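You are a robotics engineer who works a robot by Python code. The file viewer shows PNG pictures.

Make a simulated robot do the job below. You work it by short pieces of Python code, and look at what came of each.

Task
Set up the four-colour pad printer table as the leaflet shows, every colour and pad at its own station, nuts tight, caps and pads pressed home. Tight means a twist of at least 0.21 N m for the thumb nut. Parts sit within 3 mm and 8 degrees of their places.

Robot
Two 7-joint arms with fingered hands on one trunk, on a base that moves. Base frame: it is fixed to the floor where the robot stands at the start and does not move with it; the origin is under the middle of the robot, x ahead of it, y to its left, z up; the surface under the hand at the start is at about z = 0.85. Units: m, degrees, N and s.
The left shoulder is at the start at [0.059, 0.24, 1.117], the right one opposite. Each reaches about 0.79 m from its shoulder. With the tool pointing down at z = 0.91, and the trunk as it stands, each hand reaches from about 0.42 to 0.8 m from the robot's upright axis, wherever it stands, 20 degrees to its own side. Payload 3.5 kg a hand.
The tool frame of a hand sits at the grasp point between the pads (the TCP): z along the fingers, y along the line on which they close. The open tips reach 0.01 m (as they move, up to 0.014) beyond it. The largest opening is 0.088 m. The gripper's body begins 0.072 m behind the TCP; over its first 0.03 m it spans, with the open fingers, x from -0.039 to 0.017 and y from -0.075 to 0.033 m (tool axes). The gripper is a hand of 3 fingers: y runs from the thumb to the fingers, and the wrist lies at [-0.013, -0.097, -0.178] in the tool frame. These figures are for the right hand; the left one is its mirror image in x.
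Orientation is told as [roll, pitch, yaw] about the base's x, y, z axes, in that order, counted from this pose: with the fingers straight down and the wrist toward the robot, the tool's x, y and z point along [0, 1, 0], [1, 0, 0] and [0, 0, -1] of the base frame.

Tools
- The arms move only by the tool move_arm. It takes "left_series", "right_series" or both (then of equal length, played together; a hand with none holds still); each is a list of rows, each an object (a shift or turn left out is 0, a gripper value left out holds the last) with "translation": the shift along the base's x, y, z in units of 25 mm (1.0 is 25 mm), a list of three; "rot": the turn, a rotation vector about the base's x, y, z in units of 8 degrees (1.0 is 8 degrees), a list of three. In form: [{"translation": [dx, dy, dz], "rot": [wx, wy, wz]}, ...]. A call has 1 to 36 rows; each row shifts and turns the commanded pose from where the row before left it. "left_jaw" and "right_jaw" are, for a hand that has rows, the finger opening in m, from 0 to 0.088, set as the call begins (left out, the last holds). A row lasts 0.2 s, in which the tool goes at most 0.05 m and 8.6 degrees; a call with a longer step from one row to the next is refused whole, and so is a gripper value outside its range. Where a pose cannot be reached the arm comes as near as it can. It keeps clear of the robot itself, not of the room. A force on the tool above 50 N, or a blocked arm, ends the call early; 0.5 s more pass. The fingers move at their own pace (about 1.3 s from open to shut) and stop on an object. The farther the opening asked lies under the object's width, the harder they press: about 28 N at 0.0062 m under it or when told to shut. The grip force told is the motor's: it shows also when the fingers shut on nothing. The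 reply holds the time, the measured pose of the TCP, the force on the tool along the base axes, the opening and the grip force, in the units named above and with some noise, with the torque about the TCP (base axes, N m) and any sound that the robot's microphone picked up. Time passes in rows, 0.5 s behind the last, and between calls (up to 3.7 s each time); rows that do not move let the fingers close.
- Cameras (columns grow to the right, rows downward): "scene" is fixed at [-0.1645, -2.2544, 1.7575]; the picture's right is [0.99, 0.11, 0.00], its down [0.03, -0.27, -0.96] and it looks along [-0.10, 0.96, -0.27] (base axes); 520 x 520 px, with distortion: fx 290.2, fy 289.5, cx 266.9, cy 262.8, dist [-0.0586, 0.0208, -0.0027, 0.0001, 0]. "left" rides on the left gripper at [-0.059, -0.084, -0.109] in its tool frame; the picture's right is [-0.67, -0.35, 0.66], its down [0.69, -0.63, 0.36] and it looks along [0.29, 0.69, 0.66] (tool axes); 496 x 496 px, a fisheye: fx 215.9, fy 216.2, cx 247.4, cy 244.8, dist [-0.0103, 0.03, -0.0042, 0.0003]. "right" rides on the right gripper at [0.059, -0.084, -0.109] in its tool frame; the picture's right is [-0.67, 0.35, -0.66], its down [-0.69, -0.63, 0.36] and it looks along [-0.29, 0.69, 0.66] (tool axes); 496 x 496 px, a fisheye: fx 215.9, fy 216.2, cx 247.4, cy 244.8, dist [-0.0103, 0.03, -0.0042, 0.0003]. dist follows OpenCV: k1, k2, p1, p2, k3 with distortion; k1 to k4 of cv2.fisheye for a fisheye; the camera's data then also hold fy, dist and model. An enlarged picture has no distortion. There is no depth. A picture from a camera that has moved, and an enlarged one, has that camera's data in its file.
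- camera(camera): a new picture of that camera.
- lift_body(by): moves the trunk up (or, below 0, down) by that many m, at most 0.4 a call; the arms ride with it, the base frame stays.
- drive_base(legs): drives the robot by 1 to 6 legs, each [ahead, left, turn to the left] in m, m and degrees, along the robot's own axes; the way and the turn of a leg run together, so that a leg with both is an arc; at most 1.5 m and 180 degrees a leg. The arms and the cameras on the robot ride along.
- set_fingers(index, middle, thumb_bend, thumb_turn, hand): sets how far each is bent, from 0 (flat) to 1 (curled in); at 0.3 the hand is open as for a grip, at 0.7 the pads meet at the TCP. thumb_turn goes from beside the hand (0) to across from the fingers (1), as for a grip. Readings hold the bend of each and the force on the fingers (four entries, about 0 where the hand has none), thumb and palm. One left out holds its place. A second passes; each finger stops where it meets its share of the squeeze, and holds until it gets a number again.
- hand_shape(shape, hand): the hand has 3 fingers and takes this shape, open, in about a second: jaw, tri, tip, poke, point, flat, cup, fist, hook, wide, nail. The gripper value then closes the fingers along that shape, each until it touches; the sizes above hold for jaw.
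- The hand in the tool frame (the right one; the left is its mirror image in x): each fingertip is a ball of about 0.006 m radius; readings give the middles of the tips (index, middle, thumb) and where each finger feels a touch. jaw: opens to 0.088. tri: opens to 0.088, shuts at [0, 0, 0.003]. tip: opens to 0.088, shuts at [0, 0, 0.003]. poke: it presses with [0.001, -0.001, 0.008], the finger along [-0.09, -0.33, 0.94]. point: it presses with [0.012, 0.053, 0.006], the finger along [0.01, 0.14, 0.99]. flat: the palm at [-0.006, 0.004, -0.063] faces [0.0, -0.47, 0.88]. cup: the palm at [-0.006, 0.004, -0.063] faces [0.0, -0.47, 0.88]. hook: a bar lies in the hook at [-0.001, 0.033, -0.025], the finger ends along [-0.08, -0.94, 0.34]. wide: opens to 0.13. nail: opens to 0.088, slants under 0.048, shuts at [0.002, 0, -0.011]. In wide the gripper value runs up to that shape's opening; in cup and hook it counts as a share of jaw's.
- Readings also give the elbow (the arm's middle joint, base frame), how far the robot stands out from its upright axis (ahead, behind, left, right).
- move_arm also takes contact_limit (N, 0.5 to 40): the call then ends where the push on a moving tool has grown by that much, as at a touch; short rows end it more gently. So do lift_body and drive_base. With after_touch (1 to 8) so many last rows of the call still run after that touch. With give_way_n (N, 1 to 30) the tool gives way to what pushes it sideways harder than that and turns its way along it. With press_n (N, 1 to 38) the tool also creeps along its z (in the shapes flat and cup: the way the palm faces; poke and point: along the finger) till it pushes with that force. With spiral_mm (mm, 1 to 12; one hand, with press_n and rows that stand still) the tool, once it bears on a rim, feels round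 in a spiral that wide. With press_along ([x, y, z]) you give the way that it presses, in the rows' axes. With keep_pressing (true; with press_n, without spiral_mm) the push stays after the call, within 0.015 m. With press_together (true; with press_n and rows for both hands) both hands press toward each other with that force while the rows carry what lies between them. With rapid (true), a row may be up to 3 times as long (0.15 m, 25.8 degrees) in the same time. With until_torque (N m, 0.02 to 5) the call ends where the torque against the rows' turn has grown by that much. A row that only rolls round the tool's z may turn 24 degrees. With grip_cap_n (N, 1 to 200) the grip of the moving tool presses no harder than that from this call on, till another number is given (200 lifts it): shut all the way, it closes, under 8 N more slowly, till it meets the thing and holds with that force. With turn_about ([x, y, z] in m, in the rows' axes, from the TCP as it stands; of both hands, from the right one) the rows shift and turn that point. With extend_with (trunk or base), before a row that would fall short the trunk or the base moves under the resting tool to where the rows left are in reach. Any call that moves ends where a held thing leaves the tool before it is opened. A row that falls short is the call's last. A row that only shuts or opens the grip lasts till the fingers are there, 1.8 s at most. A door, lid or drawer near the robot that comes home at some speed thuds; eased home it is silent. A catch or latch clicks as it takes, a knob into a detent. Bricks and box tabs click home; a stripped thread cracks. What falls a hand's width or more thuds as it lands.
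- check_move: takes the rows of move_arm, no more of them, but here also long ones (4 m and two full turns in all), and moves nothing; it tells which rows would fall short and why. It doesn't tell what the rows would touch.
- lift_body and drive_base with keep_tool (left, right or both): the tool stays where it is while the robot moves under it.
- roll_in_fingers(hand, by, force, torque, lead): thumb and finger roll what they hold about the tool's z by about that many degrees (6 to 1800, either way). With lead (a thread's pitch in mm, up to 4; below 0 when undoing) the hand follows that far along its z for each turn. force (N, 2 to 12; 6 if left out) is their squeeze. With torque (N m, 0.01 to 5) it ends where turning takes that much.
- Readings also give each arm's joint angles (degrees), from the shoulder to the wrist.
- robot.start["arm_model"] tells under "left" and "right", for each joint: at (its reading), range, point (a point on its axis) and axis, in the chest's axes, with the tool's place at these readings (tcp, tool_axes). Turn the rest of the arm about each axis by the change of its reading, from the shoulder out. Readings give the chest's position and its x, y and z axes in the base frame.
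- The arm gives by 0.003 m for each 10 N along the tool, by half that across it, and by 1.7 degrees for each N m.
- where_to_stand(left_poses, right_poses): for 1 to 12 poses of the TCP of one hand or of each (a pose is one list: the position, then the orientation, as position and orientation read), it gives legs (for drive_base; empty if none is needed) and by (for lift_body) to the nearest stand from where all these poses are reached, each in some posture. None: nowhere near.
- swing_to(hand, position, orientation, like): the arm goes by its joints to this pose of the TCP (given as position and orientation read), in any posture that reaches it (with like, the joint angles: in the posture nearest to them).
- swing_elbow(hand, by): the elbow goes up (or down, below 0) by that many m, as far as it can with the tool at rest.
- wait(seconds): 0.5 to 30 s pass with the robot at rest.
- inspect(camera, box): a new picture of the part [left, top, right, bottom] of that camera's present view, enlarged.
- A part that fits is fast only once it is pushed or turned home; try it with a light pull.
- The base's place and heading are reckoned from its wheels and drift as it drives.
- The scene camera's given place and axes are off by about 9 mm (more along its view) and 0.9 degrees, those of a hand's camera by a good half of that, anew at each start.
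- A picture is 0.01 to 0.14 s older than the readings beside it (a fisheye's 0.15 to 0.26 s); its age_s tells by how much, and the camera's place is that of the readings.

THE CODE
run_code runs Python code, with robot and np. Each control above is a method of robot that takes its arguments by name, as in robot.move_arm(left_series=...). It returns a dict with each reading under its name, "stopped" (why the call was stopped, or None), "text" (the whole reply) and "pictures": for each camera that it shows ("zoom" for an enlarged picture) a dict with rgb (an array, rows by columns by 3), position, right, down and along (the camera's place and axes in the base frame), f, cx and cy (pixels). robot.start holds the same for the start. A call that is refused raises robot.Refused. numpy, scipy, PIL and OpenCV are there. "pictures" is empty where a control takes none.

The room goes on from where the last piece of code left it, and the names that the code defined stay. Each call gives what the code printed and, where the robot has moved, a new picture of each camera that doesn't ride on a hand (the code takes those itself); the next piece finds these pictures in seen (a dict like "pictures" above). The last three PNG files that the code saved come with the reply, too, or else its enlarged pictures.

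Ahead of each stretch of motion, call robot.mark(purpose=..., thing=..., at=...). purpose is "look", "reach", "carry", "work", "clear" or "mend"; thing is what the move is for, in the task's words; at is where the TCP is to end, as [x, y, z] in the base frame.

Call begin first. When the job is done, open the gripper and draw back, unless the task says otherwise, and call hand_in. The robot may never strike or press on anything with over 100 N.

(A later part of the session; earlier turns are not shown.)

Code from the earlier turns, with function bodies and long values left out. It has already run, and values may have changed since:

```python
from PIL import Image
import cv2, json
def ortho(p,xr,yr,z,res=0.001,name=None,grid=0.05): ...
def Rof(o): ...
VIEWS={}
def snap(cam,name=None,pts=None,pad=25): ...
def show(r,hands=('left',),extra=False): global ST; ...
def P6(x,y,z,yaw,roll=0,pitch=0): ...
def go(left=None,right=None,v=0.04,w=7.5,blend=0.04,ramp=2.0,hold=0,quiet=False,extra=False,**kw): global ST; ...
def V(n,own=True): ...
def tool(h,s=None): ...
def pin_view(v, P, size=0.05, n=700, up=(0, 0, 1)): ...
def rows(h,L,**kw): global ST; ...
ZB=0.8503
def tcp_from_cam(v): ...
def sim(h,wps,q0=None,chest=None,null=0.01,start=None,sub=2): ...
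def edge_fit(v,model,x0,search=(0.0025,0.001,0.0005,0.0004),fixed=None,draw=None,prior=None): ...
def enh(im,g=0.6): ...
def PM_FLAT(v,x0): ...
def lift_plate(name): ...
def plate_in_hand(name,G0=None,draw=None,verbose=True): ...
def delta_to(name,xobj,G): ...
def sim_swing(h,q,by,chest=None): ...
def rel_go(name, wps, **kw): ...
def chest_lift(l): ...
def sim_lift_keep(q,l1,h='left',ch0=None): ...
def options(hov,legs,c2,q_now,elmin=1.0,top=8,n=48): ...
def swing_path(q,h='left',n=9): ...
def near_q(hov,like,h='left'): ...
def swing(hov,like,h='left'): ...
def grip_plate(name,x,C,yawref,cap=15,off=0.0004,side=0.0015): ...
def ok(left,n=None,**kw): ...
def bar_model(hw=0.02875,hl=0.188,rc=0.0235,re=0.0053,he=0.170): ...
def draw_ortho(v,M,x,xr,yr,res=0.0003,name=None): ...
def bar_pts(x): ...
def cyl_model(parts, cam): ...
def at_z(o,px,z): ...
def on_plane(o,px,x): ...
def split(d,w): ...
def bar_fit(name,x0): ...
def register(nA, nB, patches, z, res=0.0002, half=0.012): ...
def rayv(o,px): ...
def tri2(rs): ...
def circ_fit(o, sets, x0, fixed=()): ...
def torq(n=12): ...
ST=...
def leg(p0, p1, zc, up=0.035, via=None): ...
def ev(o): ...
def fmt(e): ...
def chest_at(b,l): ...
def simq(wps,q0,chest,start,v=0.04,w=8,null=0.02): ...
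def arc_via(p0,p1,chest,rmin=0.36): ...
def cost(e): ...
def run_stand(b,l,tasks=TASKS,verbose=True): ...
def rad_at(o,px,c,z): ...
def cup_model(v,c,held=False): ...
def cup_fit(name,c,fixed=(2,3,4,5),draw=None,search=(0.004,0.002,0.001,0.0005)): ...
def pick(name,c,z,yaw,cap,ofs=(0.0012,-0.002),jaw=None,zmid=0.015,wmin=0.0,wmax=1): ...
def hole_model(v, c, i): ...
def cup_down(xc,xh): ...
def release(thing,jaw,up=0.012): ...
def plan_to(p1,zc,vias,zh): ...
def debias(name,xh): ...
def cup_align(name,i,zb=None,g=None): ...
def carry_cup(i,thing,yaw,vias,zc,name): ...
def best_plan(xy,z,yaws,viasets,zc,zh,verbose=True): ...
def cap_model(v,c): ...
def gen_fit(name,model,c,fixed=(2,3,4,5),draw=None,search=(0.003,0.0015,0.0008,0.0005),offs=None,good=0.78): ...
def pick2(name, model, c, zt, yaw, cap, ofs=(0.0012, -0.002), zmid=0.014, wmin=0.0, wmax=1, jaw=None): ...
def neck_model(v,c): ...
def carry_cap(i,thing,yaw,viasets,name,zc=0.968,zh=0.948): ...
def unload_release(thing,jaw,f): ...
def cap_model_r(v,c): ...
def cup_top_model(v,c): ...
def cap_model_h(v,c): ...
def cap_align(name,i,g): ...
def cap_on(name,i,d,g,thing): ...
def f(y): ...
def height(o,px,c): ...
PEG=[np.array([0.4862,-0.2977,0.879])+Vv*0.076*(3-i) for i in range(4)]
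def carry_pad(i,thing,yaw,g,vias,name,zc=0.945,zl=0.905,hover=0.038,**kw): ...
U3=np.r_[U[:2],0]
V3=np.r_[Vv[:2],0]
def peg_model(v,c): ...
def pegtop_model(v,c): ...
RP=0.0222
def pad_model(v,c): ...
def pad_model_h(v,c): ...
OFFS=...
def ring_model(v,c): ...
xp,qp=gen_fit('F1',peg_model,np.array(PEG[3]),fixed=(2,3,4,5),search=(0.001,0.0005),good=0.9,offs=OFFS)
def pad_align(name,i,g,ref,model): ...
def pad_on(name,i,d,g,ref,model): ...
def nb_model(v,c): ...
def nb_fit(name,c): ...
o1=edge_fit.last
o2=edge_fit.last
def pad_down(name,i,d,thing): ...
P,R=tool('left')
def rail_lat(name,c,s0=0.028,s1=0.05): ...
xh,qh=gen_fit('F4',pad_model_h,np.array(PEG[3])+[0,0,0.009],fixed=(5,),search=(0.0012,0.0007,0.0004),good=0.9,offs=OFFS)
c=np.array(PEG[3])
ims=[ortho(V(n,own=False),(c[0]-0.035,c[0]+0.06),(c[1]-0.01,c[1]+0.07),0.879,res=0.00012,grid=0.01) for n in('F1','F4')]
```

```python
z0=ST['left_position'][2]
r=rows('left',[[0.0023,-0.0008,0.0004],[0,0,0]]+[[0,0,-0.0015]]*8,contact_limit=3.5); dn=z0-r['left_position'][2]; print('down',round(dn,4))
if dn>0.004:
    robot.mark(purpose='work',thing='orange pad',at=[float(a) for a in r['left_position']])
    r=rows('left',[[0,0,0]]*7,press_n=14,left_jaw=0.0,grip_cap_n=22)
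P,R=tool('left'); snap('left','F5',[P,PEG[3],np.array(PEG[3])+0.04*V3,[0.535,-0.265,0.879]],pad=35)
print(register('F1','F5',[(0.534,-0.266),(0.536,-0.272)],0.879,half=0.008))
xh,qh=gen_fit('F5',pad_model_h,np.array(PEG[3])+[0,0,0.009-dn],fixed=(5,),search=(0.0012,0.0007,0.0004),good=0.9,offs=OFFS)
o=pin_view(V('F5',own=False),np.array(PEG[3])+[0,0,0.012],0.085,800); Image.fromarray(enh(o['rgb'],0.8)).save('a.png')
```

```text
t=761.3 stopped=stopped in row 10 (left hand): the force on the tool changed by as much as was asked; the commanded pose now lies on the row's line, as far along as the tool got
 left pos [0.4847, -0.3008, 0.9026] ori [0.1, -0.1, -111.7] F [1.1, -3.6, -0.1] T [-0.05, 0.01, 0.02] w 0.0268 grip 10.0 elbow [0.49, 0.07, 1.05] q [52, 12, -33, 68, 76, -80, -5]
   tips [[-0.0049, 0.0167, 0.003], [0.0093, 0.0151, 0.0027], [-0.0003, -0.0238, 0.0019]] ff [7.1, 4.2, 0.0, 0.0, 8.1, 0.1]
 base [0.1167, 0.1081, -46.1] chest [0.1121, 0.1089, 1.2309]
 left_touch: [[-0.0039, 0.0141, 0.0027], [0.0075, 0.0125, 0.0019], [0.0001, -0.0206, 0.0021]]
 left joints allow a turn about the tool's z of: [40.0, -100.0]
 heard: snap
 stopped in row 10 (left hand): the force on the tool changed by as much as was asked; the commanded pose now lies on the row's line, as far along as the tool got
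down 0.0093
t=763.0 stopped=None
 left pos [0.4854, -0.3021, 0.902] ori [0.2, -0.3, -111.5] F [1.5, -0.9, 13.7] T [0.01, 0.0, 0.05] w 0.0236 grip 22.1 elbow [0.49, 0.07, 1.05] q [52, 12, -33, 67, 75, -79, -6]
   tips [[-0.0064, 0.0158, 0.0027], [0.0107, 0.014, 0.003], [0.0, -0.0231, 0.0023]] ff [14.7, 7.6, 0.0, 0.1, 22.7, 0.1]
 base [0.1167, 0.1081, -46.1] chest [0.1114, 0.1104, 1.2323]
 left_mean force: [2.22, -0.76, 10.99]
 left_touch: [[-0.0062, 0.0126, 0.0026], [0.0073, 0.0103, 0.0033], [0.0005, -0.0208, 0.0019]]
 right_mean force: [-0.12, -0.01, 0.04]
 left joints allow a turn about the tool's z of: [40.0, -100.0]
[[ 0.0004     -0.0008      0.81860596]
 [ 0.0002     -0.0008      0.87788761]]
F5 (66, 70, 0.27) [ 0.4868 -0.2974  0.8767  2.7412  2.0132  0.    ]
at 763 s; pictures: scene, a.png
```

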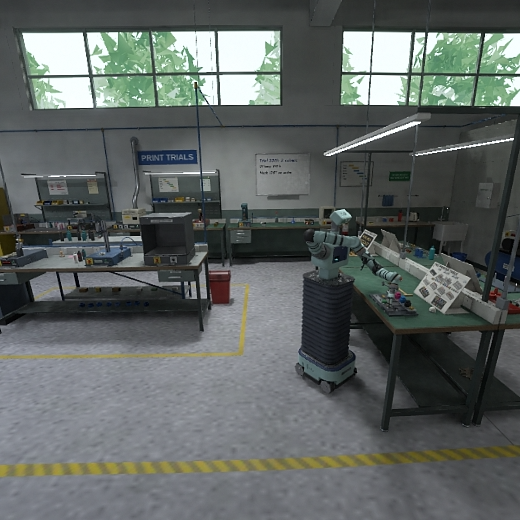

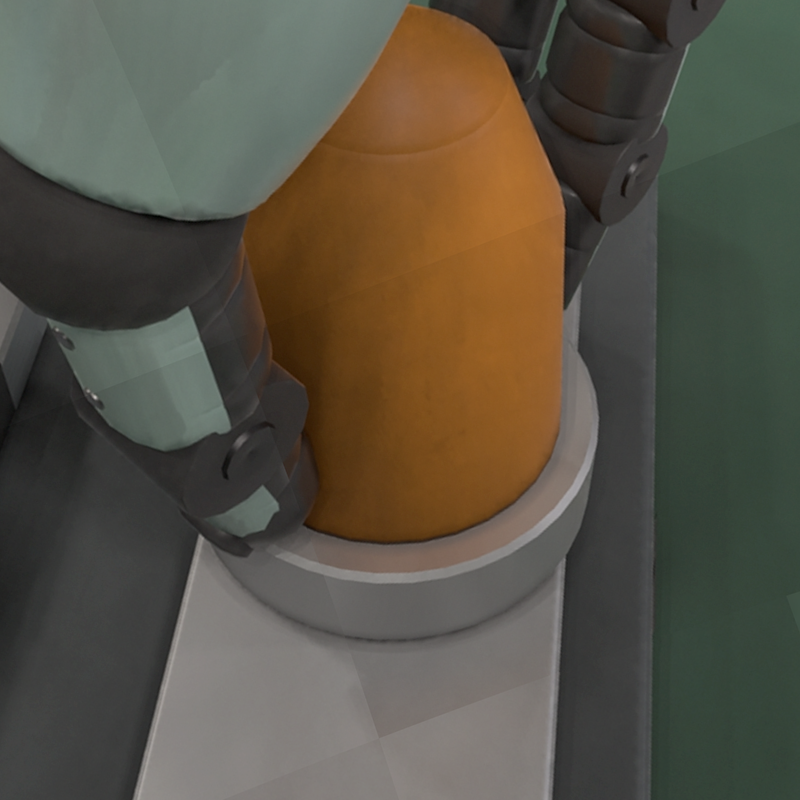

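```python
r=unload_release('orange pad',0.054,13)
P,R=tool('left'); snap('left','F6',[P,PEG[3],np.array(PEG[3])+0.04*V3,[0.535,-0.265,0.879]],pad=35)
print(register('F1','F6',[(0.534,-0.266),(0.536,-0.272)],0.879,half=0.008))
xh,qh=gen_fit('F6',pad_model,np.array(PEG[3]),fixed=(5,),search=(0.0012,0.0007,0.0004),good=0.9,offs=OFFS,draw='c.png')
o=pin_view(V('F6',own=False),np.array(PEG[3])+[0,0,0.02],0.095,800); Image.fromarray(enh(o['rgb'],0.8)).save('a.png')
RD=np.array([0.8077,0.4038])
for yw in(-70,-55,-40,-25):
  for vias in ([(0.58,-0.10)],[(0.60,-0.15),(0.72,0.15)]):
    p1=P6(*RD,0.87,yw); W=plan_to(p1,0.972,vias,0.915); print(yw,vias,fmt(ev(sim('left',W+[p1]))))
```

```text
unloaded [2.7, -1.8, 4.6]
[[ 0.0022     -0.004       0.62324864]
 [ 0.0024     -0.004       0.50388294]]
F6 (58, 62, 0.27) [ 0.4856 -0.2994  0.8811  3.3134  2.1361  0.    ]
-70 [(0.58, -0.1)] m  31 err 0.000 ez 1.047 dq  6 trav  505 q [ -0.  59.  35.  42. 114. -97. -56.] E [0.51 0.42 1.09]
-70 [(0.6, -0.15), (0.72, 0.15)] m  36 err 0.000 ez 1.056 dq  5 trav  470 q [ -0.  59.  35.  42. 114. -97. -56.] E [0.51 0.42 1.09]
-55 [(0.58, -0.1)] m  28 err 0.000 ez 1.045 dq  5 trav  476 q [ -7.  54.  39.  56. 106. -86. -42.] E [0.48 0.44 1.07]
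-55 [(0.6, -0.15), (0.72, 0.15)] m  35 err 0.000 ez 1.055 dq  4 trav  443 q [ -7.  54.  39.  56. 106. -86. -42.] E [0.48 0.44 1.07]
-40 [(0.58, -0.1)] m  26 err 0.000 ez 1.044 dq  5 trav  455 q [-12.  51.  41.  66.  95. -76. -25.] E [0.46 0.45 1.06]
-40 [(0.6, -0.15), (0.72, 0.15)] m  32 err 0.000 ez 1.053 dq  4 trav  426 q [-12.  51.  41.  66.  95. -76. -25.] E [0.46 0.45 1.06]
-25 [(0.58, -0.1)] m  23 err 0.000 ez 1.042 dq  5 trav  441 q [-15.  48.  40.  75.  82. -69.  -6.] E [0.44 0.46 1.05]
-25 [(0.6, -0.15), (0.72, 0.15)] m  29 err 0.000 ez 1.051 dq  4 trav  417 q [-15.  48.  40.  75.  82. -69.  -6.] E [0.44 0.46 1.05]
at 766 s; pictures: scene, c.png, a.png
```

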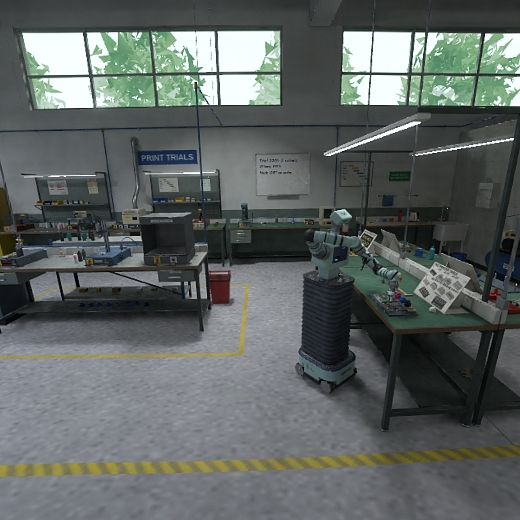

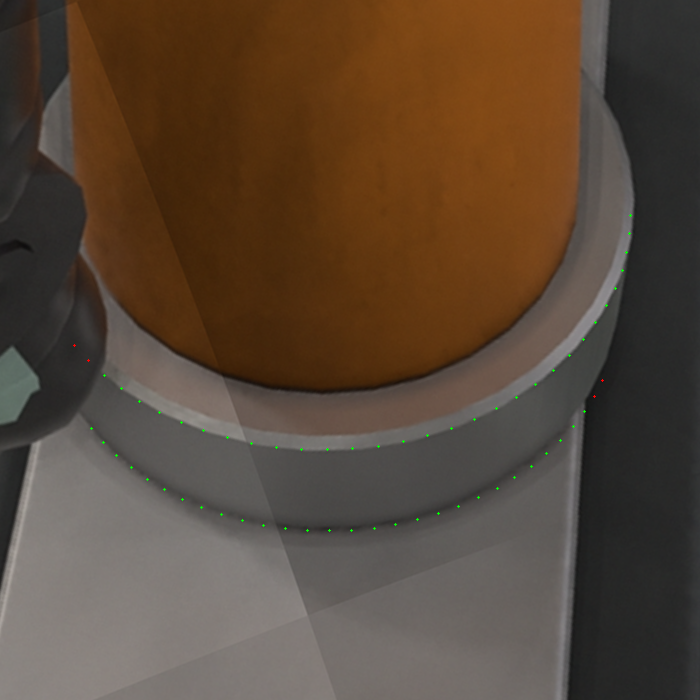

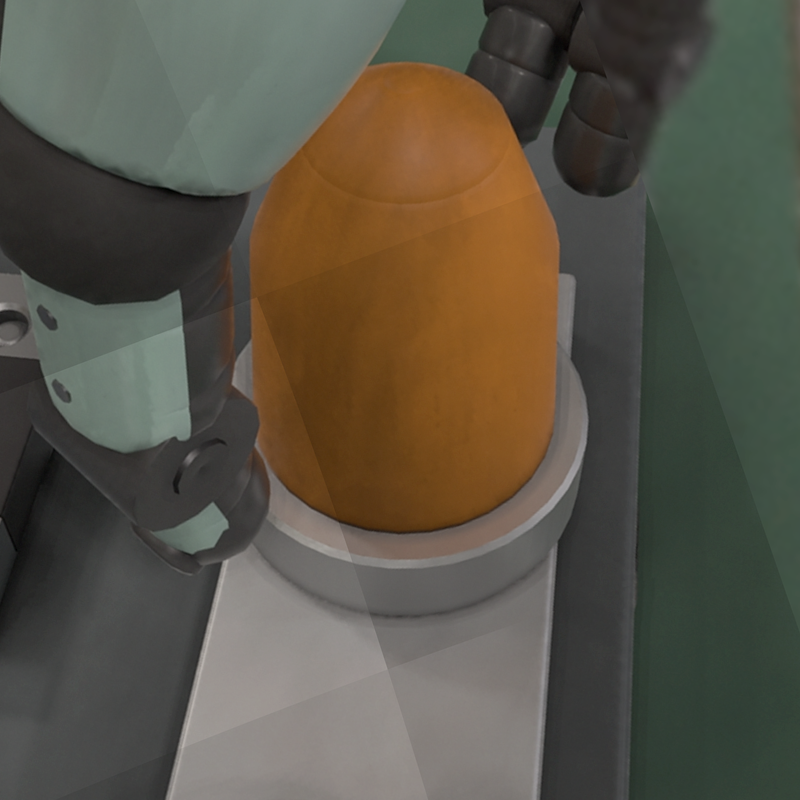

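```python
yw=-55; R=Rof(np.array([0,0,float(yw)])); h=np.r_[RD,0]-R@[0,-0.002,0]
p1=P6(h[0],h[1],0.87,yw); W=plan_to(p1,0.975,[(0.56,-0.19),(0.71,0.15)],0.915); W[0][2]=0.972; W[-2]=P6(h[0]-0.008,h[1]-0.022,0.94,yw)
print(fmt(ev(sim('left',W+[p1])))); k=ok(W+[p1]); print(k)
if k[0]:
    robot.mark(purpose='reach',thing='red pad',at=[float(h[0]),float(h[1]),0.87])
    r=go(W,v=0.048,blend=0.022,hold=2,left_jaw=0.064)
    snap('left','G0',[np.r_[RD,ZB],np.r_[RD,ZB+0.05]],pad=30)
    v=V('G0',own=False); o=pin_view(v,np.r_[RD,ZB+0.022],0.10,800); Image.fromarray(enh(o['rgb'],0.8)).save('a.png')
    Image.fromarray(cv2.resize(v['rgb'],(800,800),interpolation=cv2.INTER_AREA)).save('b.png')
    xr_,qr=gen_fit('G0',pad_model,np.r_[RD,ZB],draw='c.png',good=0.85)
```

```text
m  32 err 0.000 ez 1.052 dq  5 trav  445 q [ -7.  54.  39.  56. 105. -86. -41.] E [0.48 0.44 1.07]
(True, 'every row is in reach')
t=771.7 stopped=None
 left pos [0.8073, 0.3996, 0.9148] ori [-0.1, -0.1, -55.2] F [-0.4, 0.0, -0.1] T [-0.02, -0.01, -0.05] w 0.0635 grip 0.1 elbow [0.47, 0.46, 1.09] q [-12, 57, 41, 65, 109, -89, -33]
 base [0.1167, 0.1081, -46.1] chest [0.1112, 0.112, 1.2323]
 left_mean force: [0.1, -0.11, -0.05]
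 right_mean force: [-0.07, 0.08, 0.23]
 left joints allow a turn about the tool's z of: [40.0, -190.0]
G0 (62, 62, 0.24) [0.8047 0.4008 0.8503 0.     0.     0.    ]
at 772 s; pictures: scene, a.png, b.png, c.png
```

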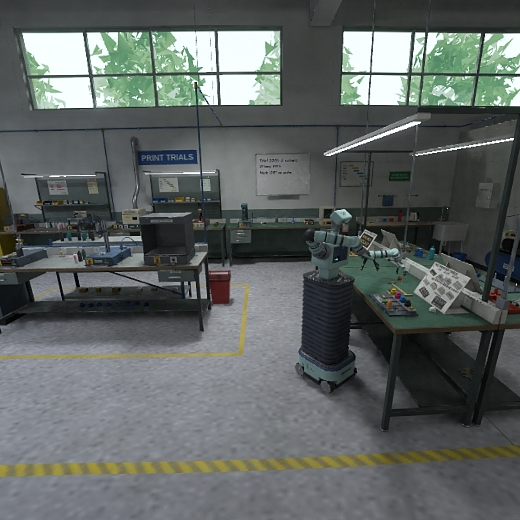

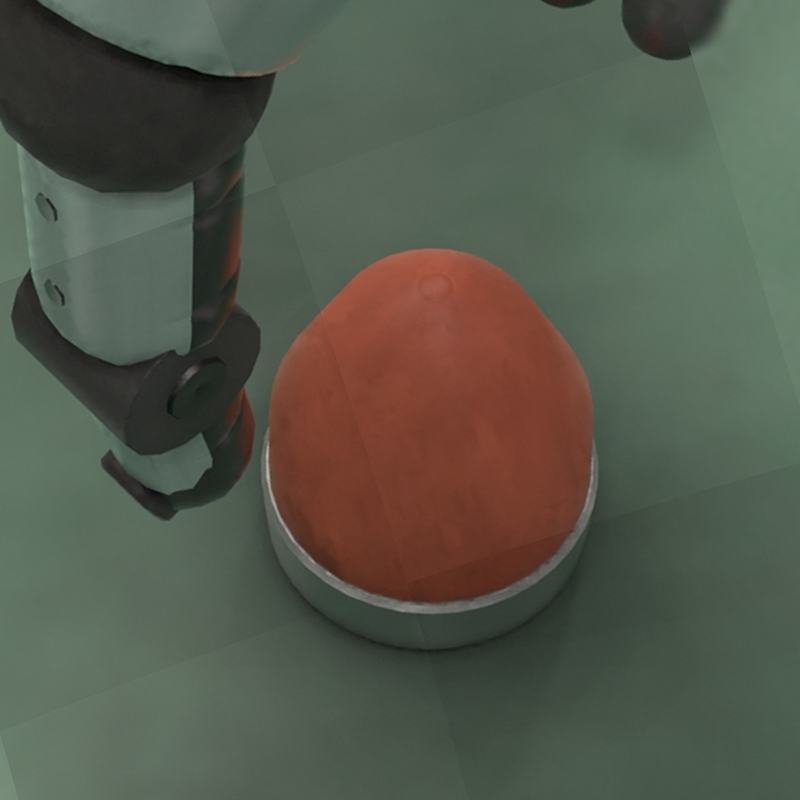

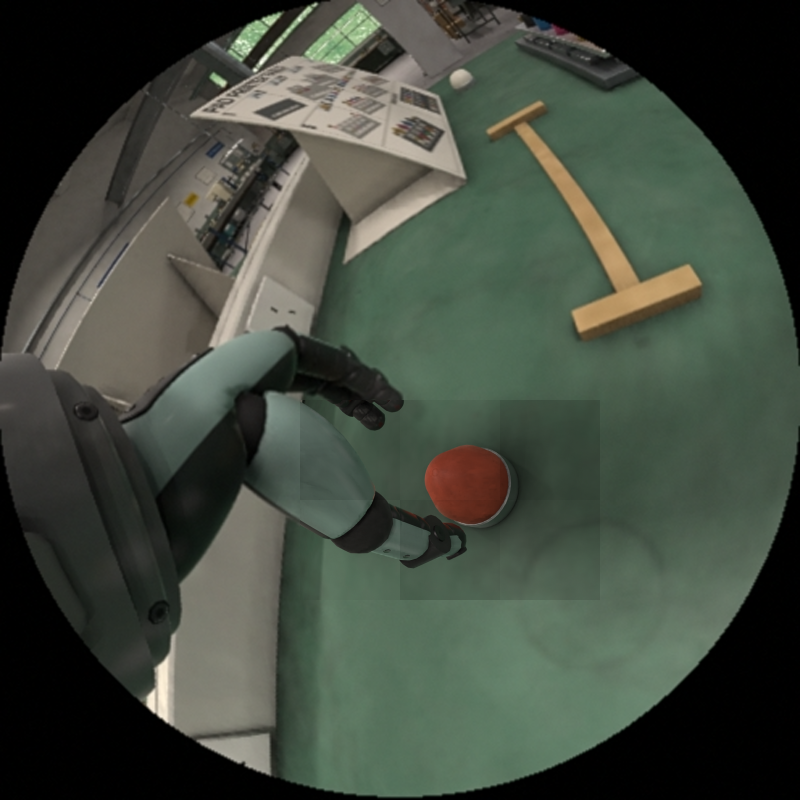

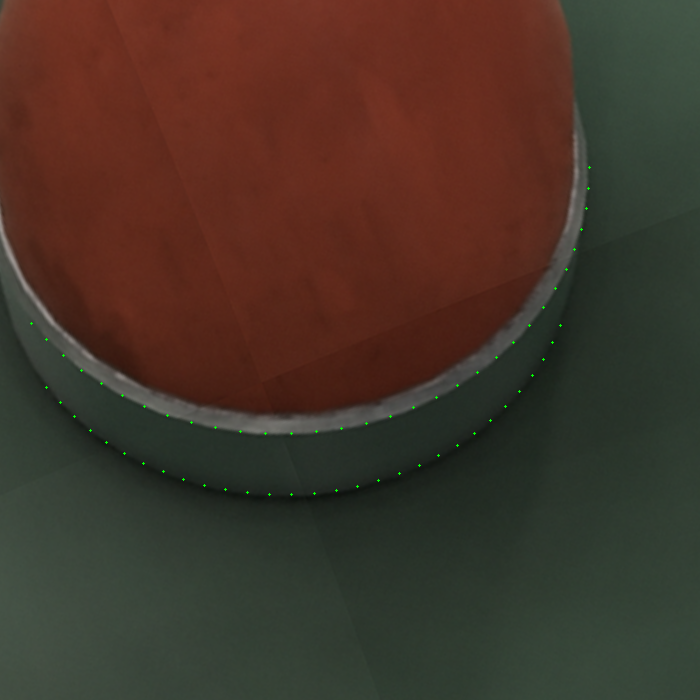

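```python
k=pick2('G0',pad_model,xr_,0.019,-55,10,ofs=(0.0005,-0.002),wmin=0.025,wmax=0.047); print(k)
P,R=tool('left'); snap('left','G0c',[P,xr_[:3]],pad=25)
o=pin_view(V('G0c',own=False),xr_[:3]+[0,0,0.02],0.09,800); Image.fromarray(enh(o['rgb'],0.8)).save('a.png')
xh,qh=gen_fit('G0c',pad_model_h,xr_,fixed=(5,),search=(0.002,0.001,0.0005),draw='c.png',good=0.85,offs=OFFS)
P,R=tcp_from_cam(VIEWS['G0c']); gR=R.T@(xh[:3]-P); print('in hand',gR.round(4))
for yw in(-125,-112,-100):
  for vias in([(0.62,0.10)],[(0.56,0.0)]):
    Rr=Rof(np.array([0,0,float(yw)])); h=np.array(PEG[1])-Rr@[gR[0],gR[1],0]
    p1=P6(h[0],h[1],0.898,yw); W=plan_to(p1,0.968,vias,0.937); print(yw,fmt(ev(sim('left',W+[p1]))))
```

```text
G0b (60, 62, 0.29) [0.8073 0.4036 0.8471 0.     0.     0.    ]
trim [ 0.0015  0.0001 -0.0051]
poor fit
False
G0c (70, 70, 0.19) [0.8072 0.4037 0.8469 0.529  0.5639 0.    ]
in hand [ 0.0019 -0.0015  0.0243]
-125 m  23 err 0.000 ez 1.008 dq  5 trav  377 q [ 32.  29. -30. 102.  89. -92.  -6.] E [0.51 0.2  1.01]
-125 m  23 err 0.000 ez 1.008 dq  5 trav  377 q [ 32.  29. -30. 102.  89. -92.  -6.] E [0.51 0.2  1.01]
-112 m  19 err 0.000 ez 1.001 dq  5 trav  402 q [ 29.  29. -31. 107.  79. -89.   7.] E [0.51 0.22 1.  ]
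-112 m  19 err 0.000 ez 1.002 dq  5 trav  402 q [ 29.  29. -31. 107.  79. -88.   7.] E [0.51 0.22 1.  ]
-100 m  16 err 0.000 ez 0.997 dq  5 trav  432 q [ 28.  29. -32. 110.  69. -88.  21.] E [0.5  0.22 1.  ]
-100 m  16 err 0.000 ez 0.997 dq  5 trav  432 q [ 28.  29. -33. 110.  69. -87.  21.] E [0.5  0.22 1.  ]
at 773 s; pictures: scene, a.png, c.png
```

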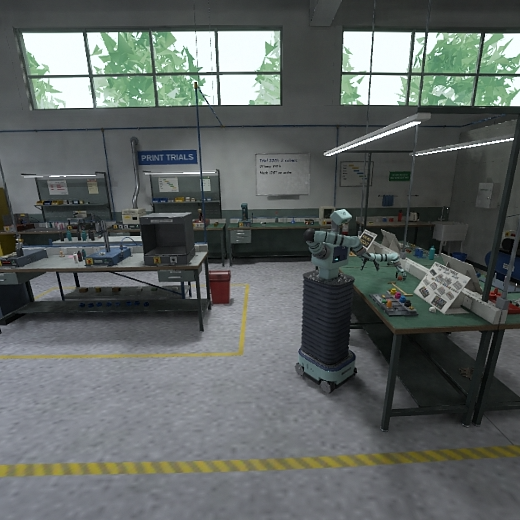

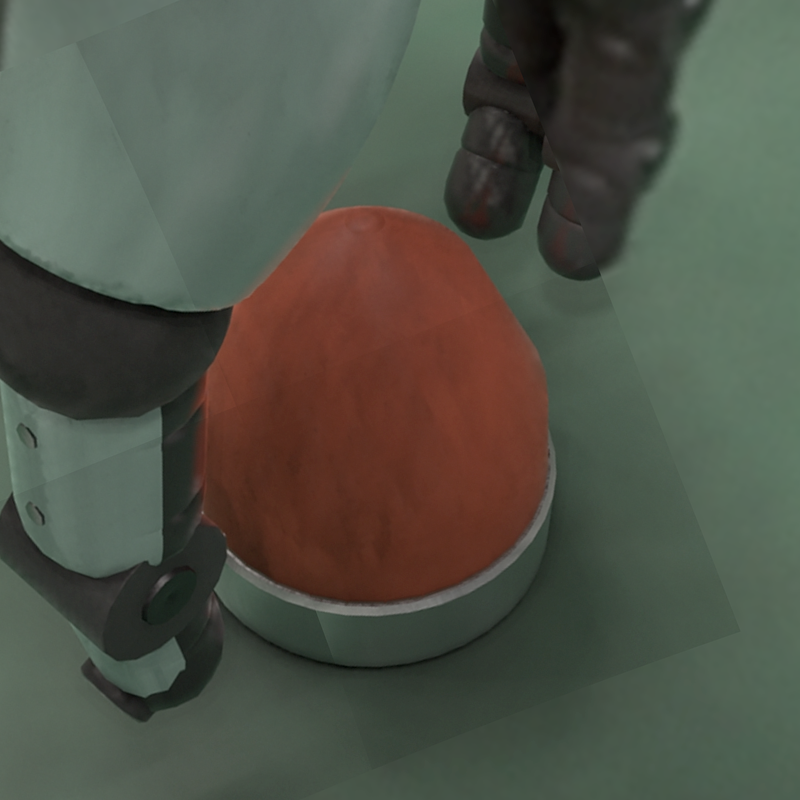

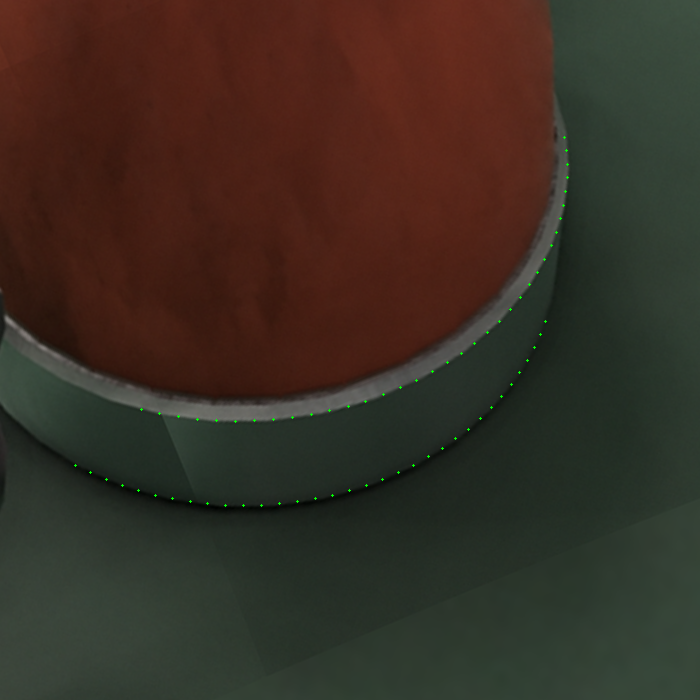

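```python
def close_on(name,c,zt,cap,ofs=(0.0005,-0.002)):
    P,R=tool('left'); snap('left',name,[P,c[:3]],pad=25)
    xh,qh=gen_fit(name,pad_model_h,c,fixed=(3,4,5),search=(0.002,0.001,0.0005),draw='c.png',good=0.85,offs=OFFS)
    P,Rc=tcp_from_cam(VIEWS[name]); d=xh[:3]-Rc@[ofs[0],ofs[1],0]+[0,0,zt]-P; d[2]=max(d[2],ZB+zt-0.001-P[2]); print('trim',d.round(4))
    if qh[0]<0.7*qh[1] or np.abs(d).max()>0.006: return None
    r=rows('left',[d.tolist()]+[[0,0,0]]*5,left_jaw=0.0,grip_cap_n=cap)
    P,R=tool('left'); snap('left',name+'c',[P,c[:3]],pad=25)
    o=pin_view(V(name+'c',own=False),c[:3]+[0,0,0.02],0.09,800); Image.fromarray(enh(o['rgb'],0.8)).save('a.png')
    xh,qh=gen_fit(name+'c',pad_model_h,c,fixed=(5,),search=(0.002,0.001,0.0005),draw='c.png',good=0.85,offs=OFFS)
    P,R=tcp_from_cam(VIEWS[name+'c']); g=R.T@(xh[:3]-P); print('in hand',g.round(4)); return g
gR=close_on('G1',np.array([0.8072,0.4037,0.849]),0.019,10)
```

```text
G1 (70, 70, 0.27) [0.807  0.4038 0.8476 0.     0.     0.    ]
trim [ 0.0012  0.0003 -0.0029]
t=774.9 stopped=None
 left pos [0.8069, 0.4006, 0.8692] ori [-0.1, -0.1, -55.2] F [0.5, 0.2, 0.3] T [0.01, 0.0, -0.02] w 0.0357 grip 5.2 elbow [0.48, 0.45, 1.07] q [-8, 54, 40, 58, 106, -86, -40]
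   tips [[-0.0046, 0.0222, 0.0025], [0.009, 0.0211, 0.0035], [0.0001, -0.027, 0.0023]] ff [2.7, 1.2, 0.1, 0.1, 3.9, 0.0]
 base [0.1167, 0.1081, -46.1] chest [0.1111, 0.1121, 1.2323]
 left_mean force: [0.12, -0.07, 0.38]
 left_touch: [[-0.0048, 0.0179, 0.0045], [0.0082, 0.0177, 0.0063], [0.0005, -0.023, 0.0038]]
 right_mean force: [0.13, -0.16, -0.17]
 left joints allow a turn about the tool's z of: [30.0, -190.0]
G1c (70, 70, 0.17) [0.8066 0.403  0.8501 0.4329 0.6402 0.    ]
in hand [ 0.0007 -0.0026  0.0188]
at 775 s; pictures: scene, a.png, c.png
```

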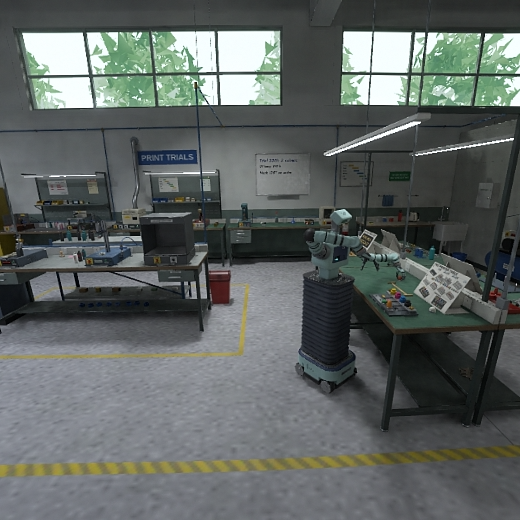

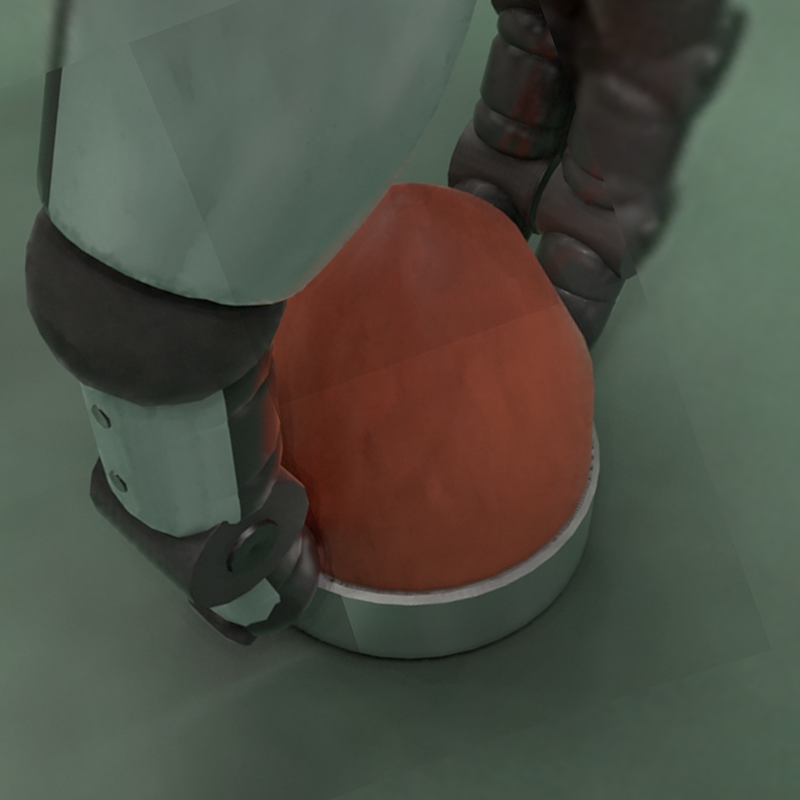

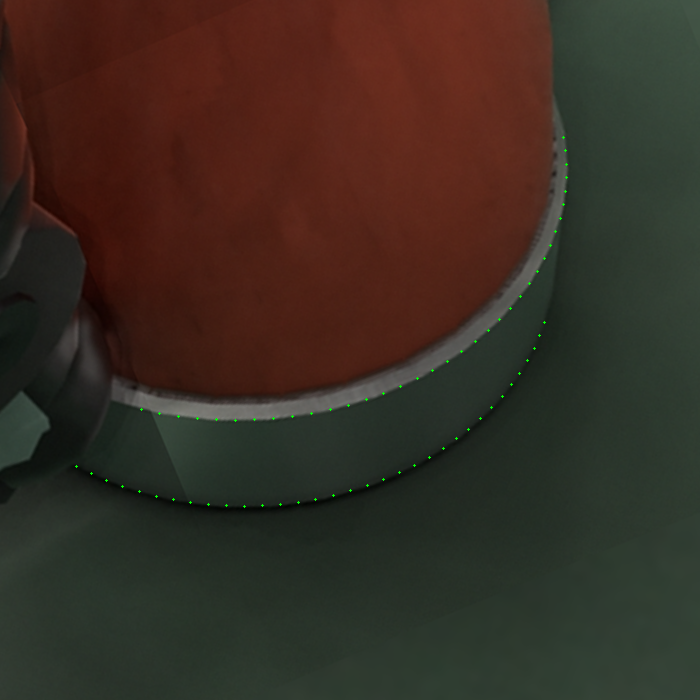

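```python
def hover_fit(name,i,g):
    P,R=tcp_from_cam(VIEWS[name])
    xh,qh=gen_fit(name,pad_model_h,P+R@g,fixed=(5,),search=(0.0012,0.0007,0.0004),good=0.9,offs=OFFS); o1=edge_fit.last
    g=R.T@(xh[:3]-P); print('in hand',g.round(4))
    xp,qp=gen_fit(name,peg_model,np.array(PEG[i]),fixed=(2,3,4,5),search=(0.001,0.0005),good=0.9,offs=OFFS); o2=edge_fit.last
    Image.fromarray(np.hstack([enh(o['rgb'],0.8) for o in(o1,o2)])).save('b.png'); d=xp[:3]+[0,0,0.009]-xh[:3]; print('delta',d.round(4)); return d,g,xp
if carry_pad(1,'red pad',-115,gR,[(0.61,0.09)],'G2',zc=0.966,zl=0.915,hover=0.041):
    dR,gR,xp=hover_fit('G2',1,gR)
```

```text
m  20 err 0.000 ez 1.002 dq  6 trav  380 q [ 30.  29. -31. 105.  81. -90.   3.] E [0.51 0.21 1.  ]
(True, 'every row is in reach')
t=780.2 stopped=None
 left pos [0.4678, -0.1487, 0.9391] ori [0.3, 0.0, -114.9] F [0.0, -0.3, -0.9] T [0.01, 0.03, 0.01] w 0.0307 grip 9.9 elbow [0.53, 0.2, 1.02] q [34, 31, -30, 111, 86, -95, 12]
   tips [[-0.0053, 0.0211, 0.0025], [0.0094, 0.02, 0.0036], [0.0005, -0.0257, 0.003]] ff [6.5, 3.5, 0.0, 0.0, 9.9, 0.0]
 base [0.1167, 0.1081, -46.1] chest [0.1122, 0.1107, 1.2323]
 left_mean force: [-0.12, -0.12, -0.79]
 left_touch: [[-0.0049, 0.0178, 0.0045], [0.0077, 0.0158, 0.0047], [0.0011, -0.022, 0.003]]
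 right_mean force: [-0.2, 0.04, 0.16]
 left joints allow a turn about the tool's z of: [250.0, -100.0]
G2 (69, 70, 0.24) [ 0.4686 -0.147   0.9196  3.4424  2.9373  0.    ]
in hand [-0.0001 -0.0017  0.0208]
G2 (24, 24, 0.01) [ 0.4695 -0.1465  0.879   0.      0.      0.    ]
delta [ 0.0009  0.0006 -0.0316]
at 780 s; pictures: scene, a.png, b.png
```

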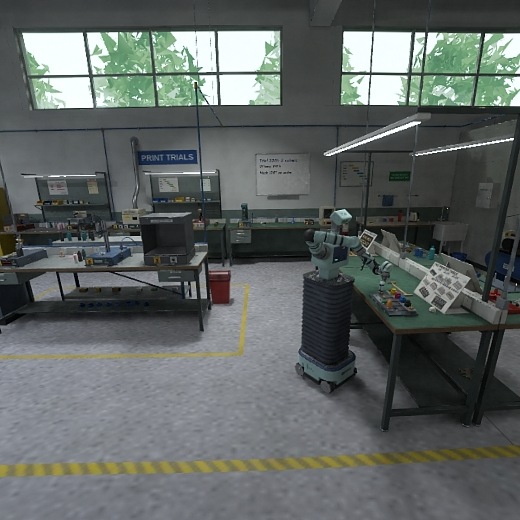

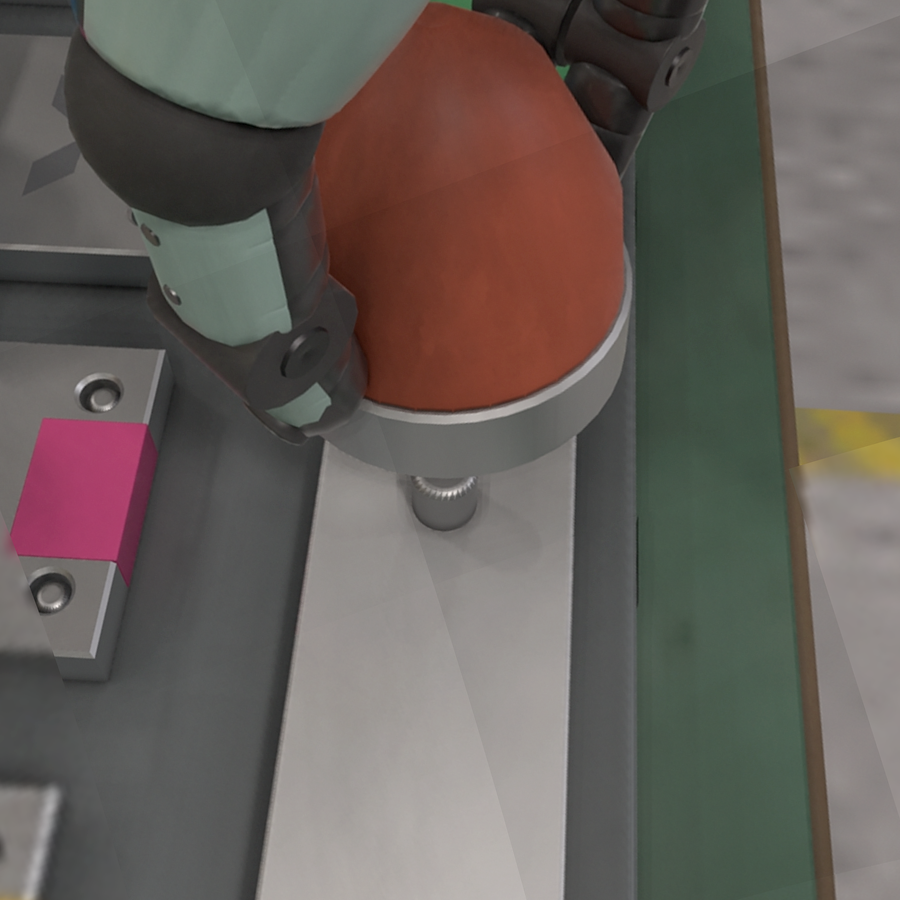

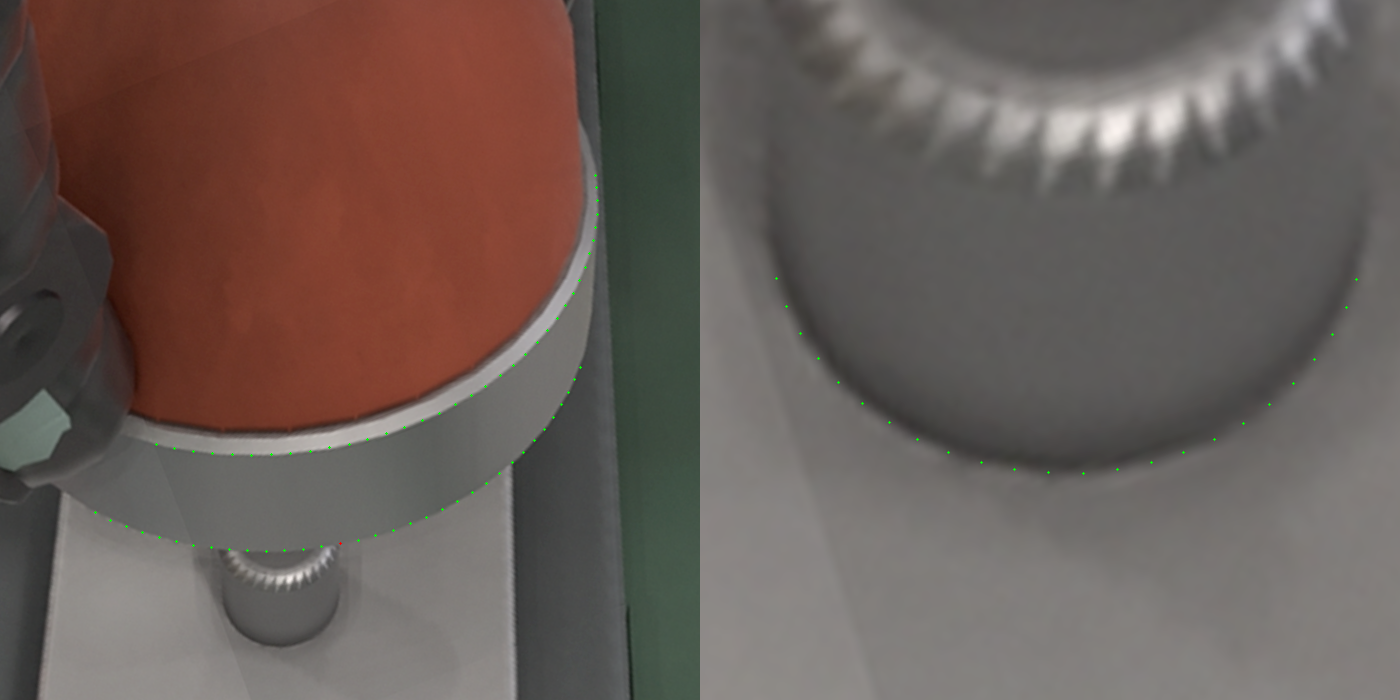

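```python
def pad_near(name,i,d,g,tilt,ref,model):
    a=-d[2]-0.0035; R=tool('left')[1]; ta=(R@g).tolist()
    L=[[d[0]*f,d[1]*f,-a*z,-tilt[0]*f,-tilt[1]*f,0] for f,z in((0.4,0.3),(0.4,0.4),(0.2,0.3))]+[[0,0,0]]*2
    r=rows('left',L,turn_about=ta,quiet=True)
    snap('left',name,[tool('left')[0],PEG[i],np.array(PEG[i])+0.076*V3,np.array(PEG[i])+0.038*V3,np.array(PEG[i])+0.05*U3+0.03*V3],pad=35)
    return pad_align(name,i,g,ref,model)
d,gR,good=pad_near('G3',1,dR,gR,(2.8,3.2),0,peg_model); show(ST,extra=True)
```

```text
G3 (62, 70, 0.34) [ 0.4722 -0.1489  0.886   1.6964  1.7176  0.    ]
G3 (24, 24, 0.12) [ 0.4607 -0.0717  0.879   0.      0.      0.    ]
in hand [-0.     -0.0002  0.0235] delta to peg top [-0.0028  0.0017  0.002 ]
t=781.4 stopped=None
 left pos [0.4705, -0.1477, 0.9108] ori [4.3, -0.9, -115.0] F [-0.6, 0.6, -1.8] T [-0.02, 0.03, -0.05] w 0.0307 grip 9.9 elbow [0.51, 0.22, 1.0] q [29, 30, -30, 111, 78, -89, 5]
   tips [[-0.0053, 0.0211, 0.0025], [0.0094, 0.02, 0.0036], [0.0005, -0.0257, 0.003]] ff [6.7, 3.4, 0.1, 0.1, 9.8, 0.1]
 base [0.1167, 0.1081, -46.1] chest [0.1121, 0.1106, 1.2323]
 left_mean force: [-0.1, 0.38, -1.07]
 left_touch: [[-0.0054, 0.0178, 0.0035], [0.0083, 0.0165, 0.0035], [0.0017, -0.0221, 0.0028]]
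 right_mean force: [-0.08, -0.15, -0.14]
 left joints allow a turn about the tool's z of: [250.0, -90.0]
at 781 s; pictures: scene, b.png
```

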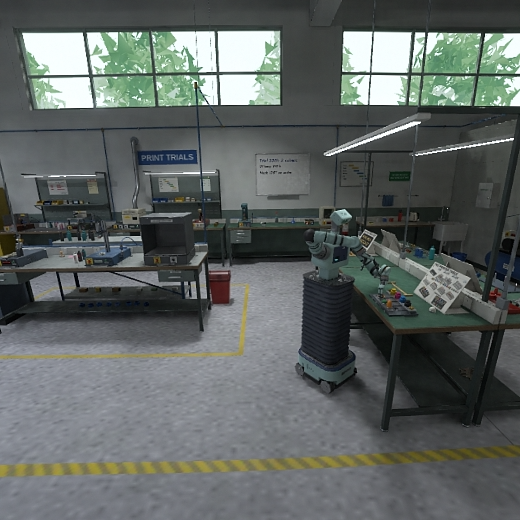

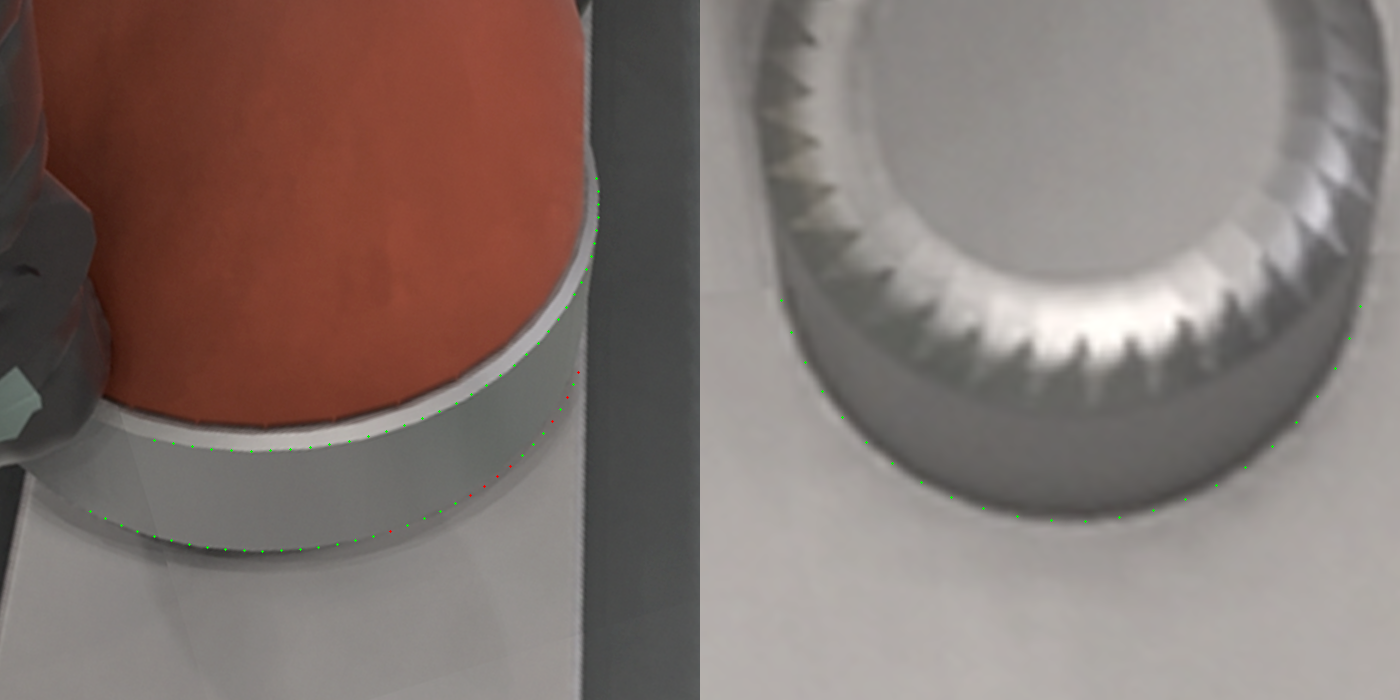

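```python
def hand_view(name,g,size=0.06,n=700):
    v=V(name,own=False); P,R=tcp_from_cam(VIEWS[name]); return pin_view(v,P+R@np.array(g)-R[:,2]*0.006,size,n,up=-R[:,2])
g2=np.array([-0.0001,-0.0017,0.0208])
A=hand_view('G2',g2)['rgb']; B=hand_view('G3',g2)['rgb']
ed=lambda I:np.clip(np.hypot(*np.gradient(cv2.GaussianBlur(I.astype(np.float32).mean(2),(0,0),1.2)))*50,0,255)
Image.fromarray(np.hstack([enh(A,0.8),enh(B,0.8)])).save('a.png'); Image.fromarray(np.dstack([ed(A),ed(B),ed(B)]).astype(np.uint8)).save('b.png')
P,R=tcp_from_cam(VIEWS['G3']); f=P+R@g2; print(f, np.array([0.4607,-0.0717,0.888])-0.076*V3-f)
```

```text
[ 0.47261544 -0.14737228  0.88860694] [-0.00315386  0.000179   -0.00060694]
at 781 s; pictures: a.png, b.png
```

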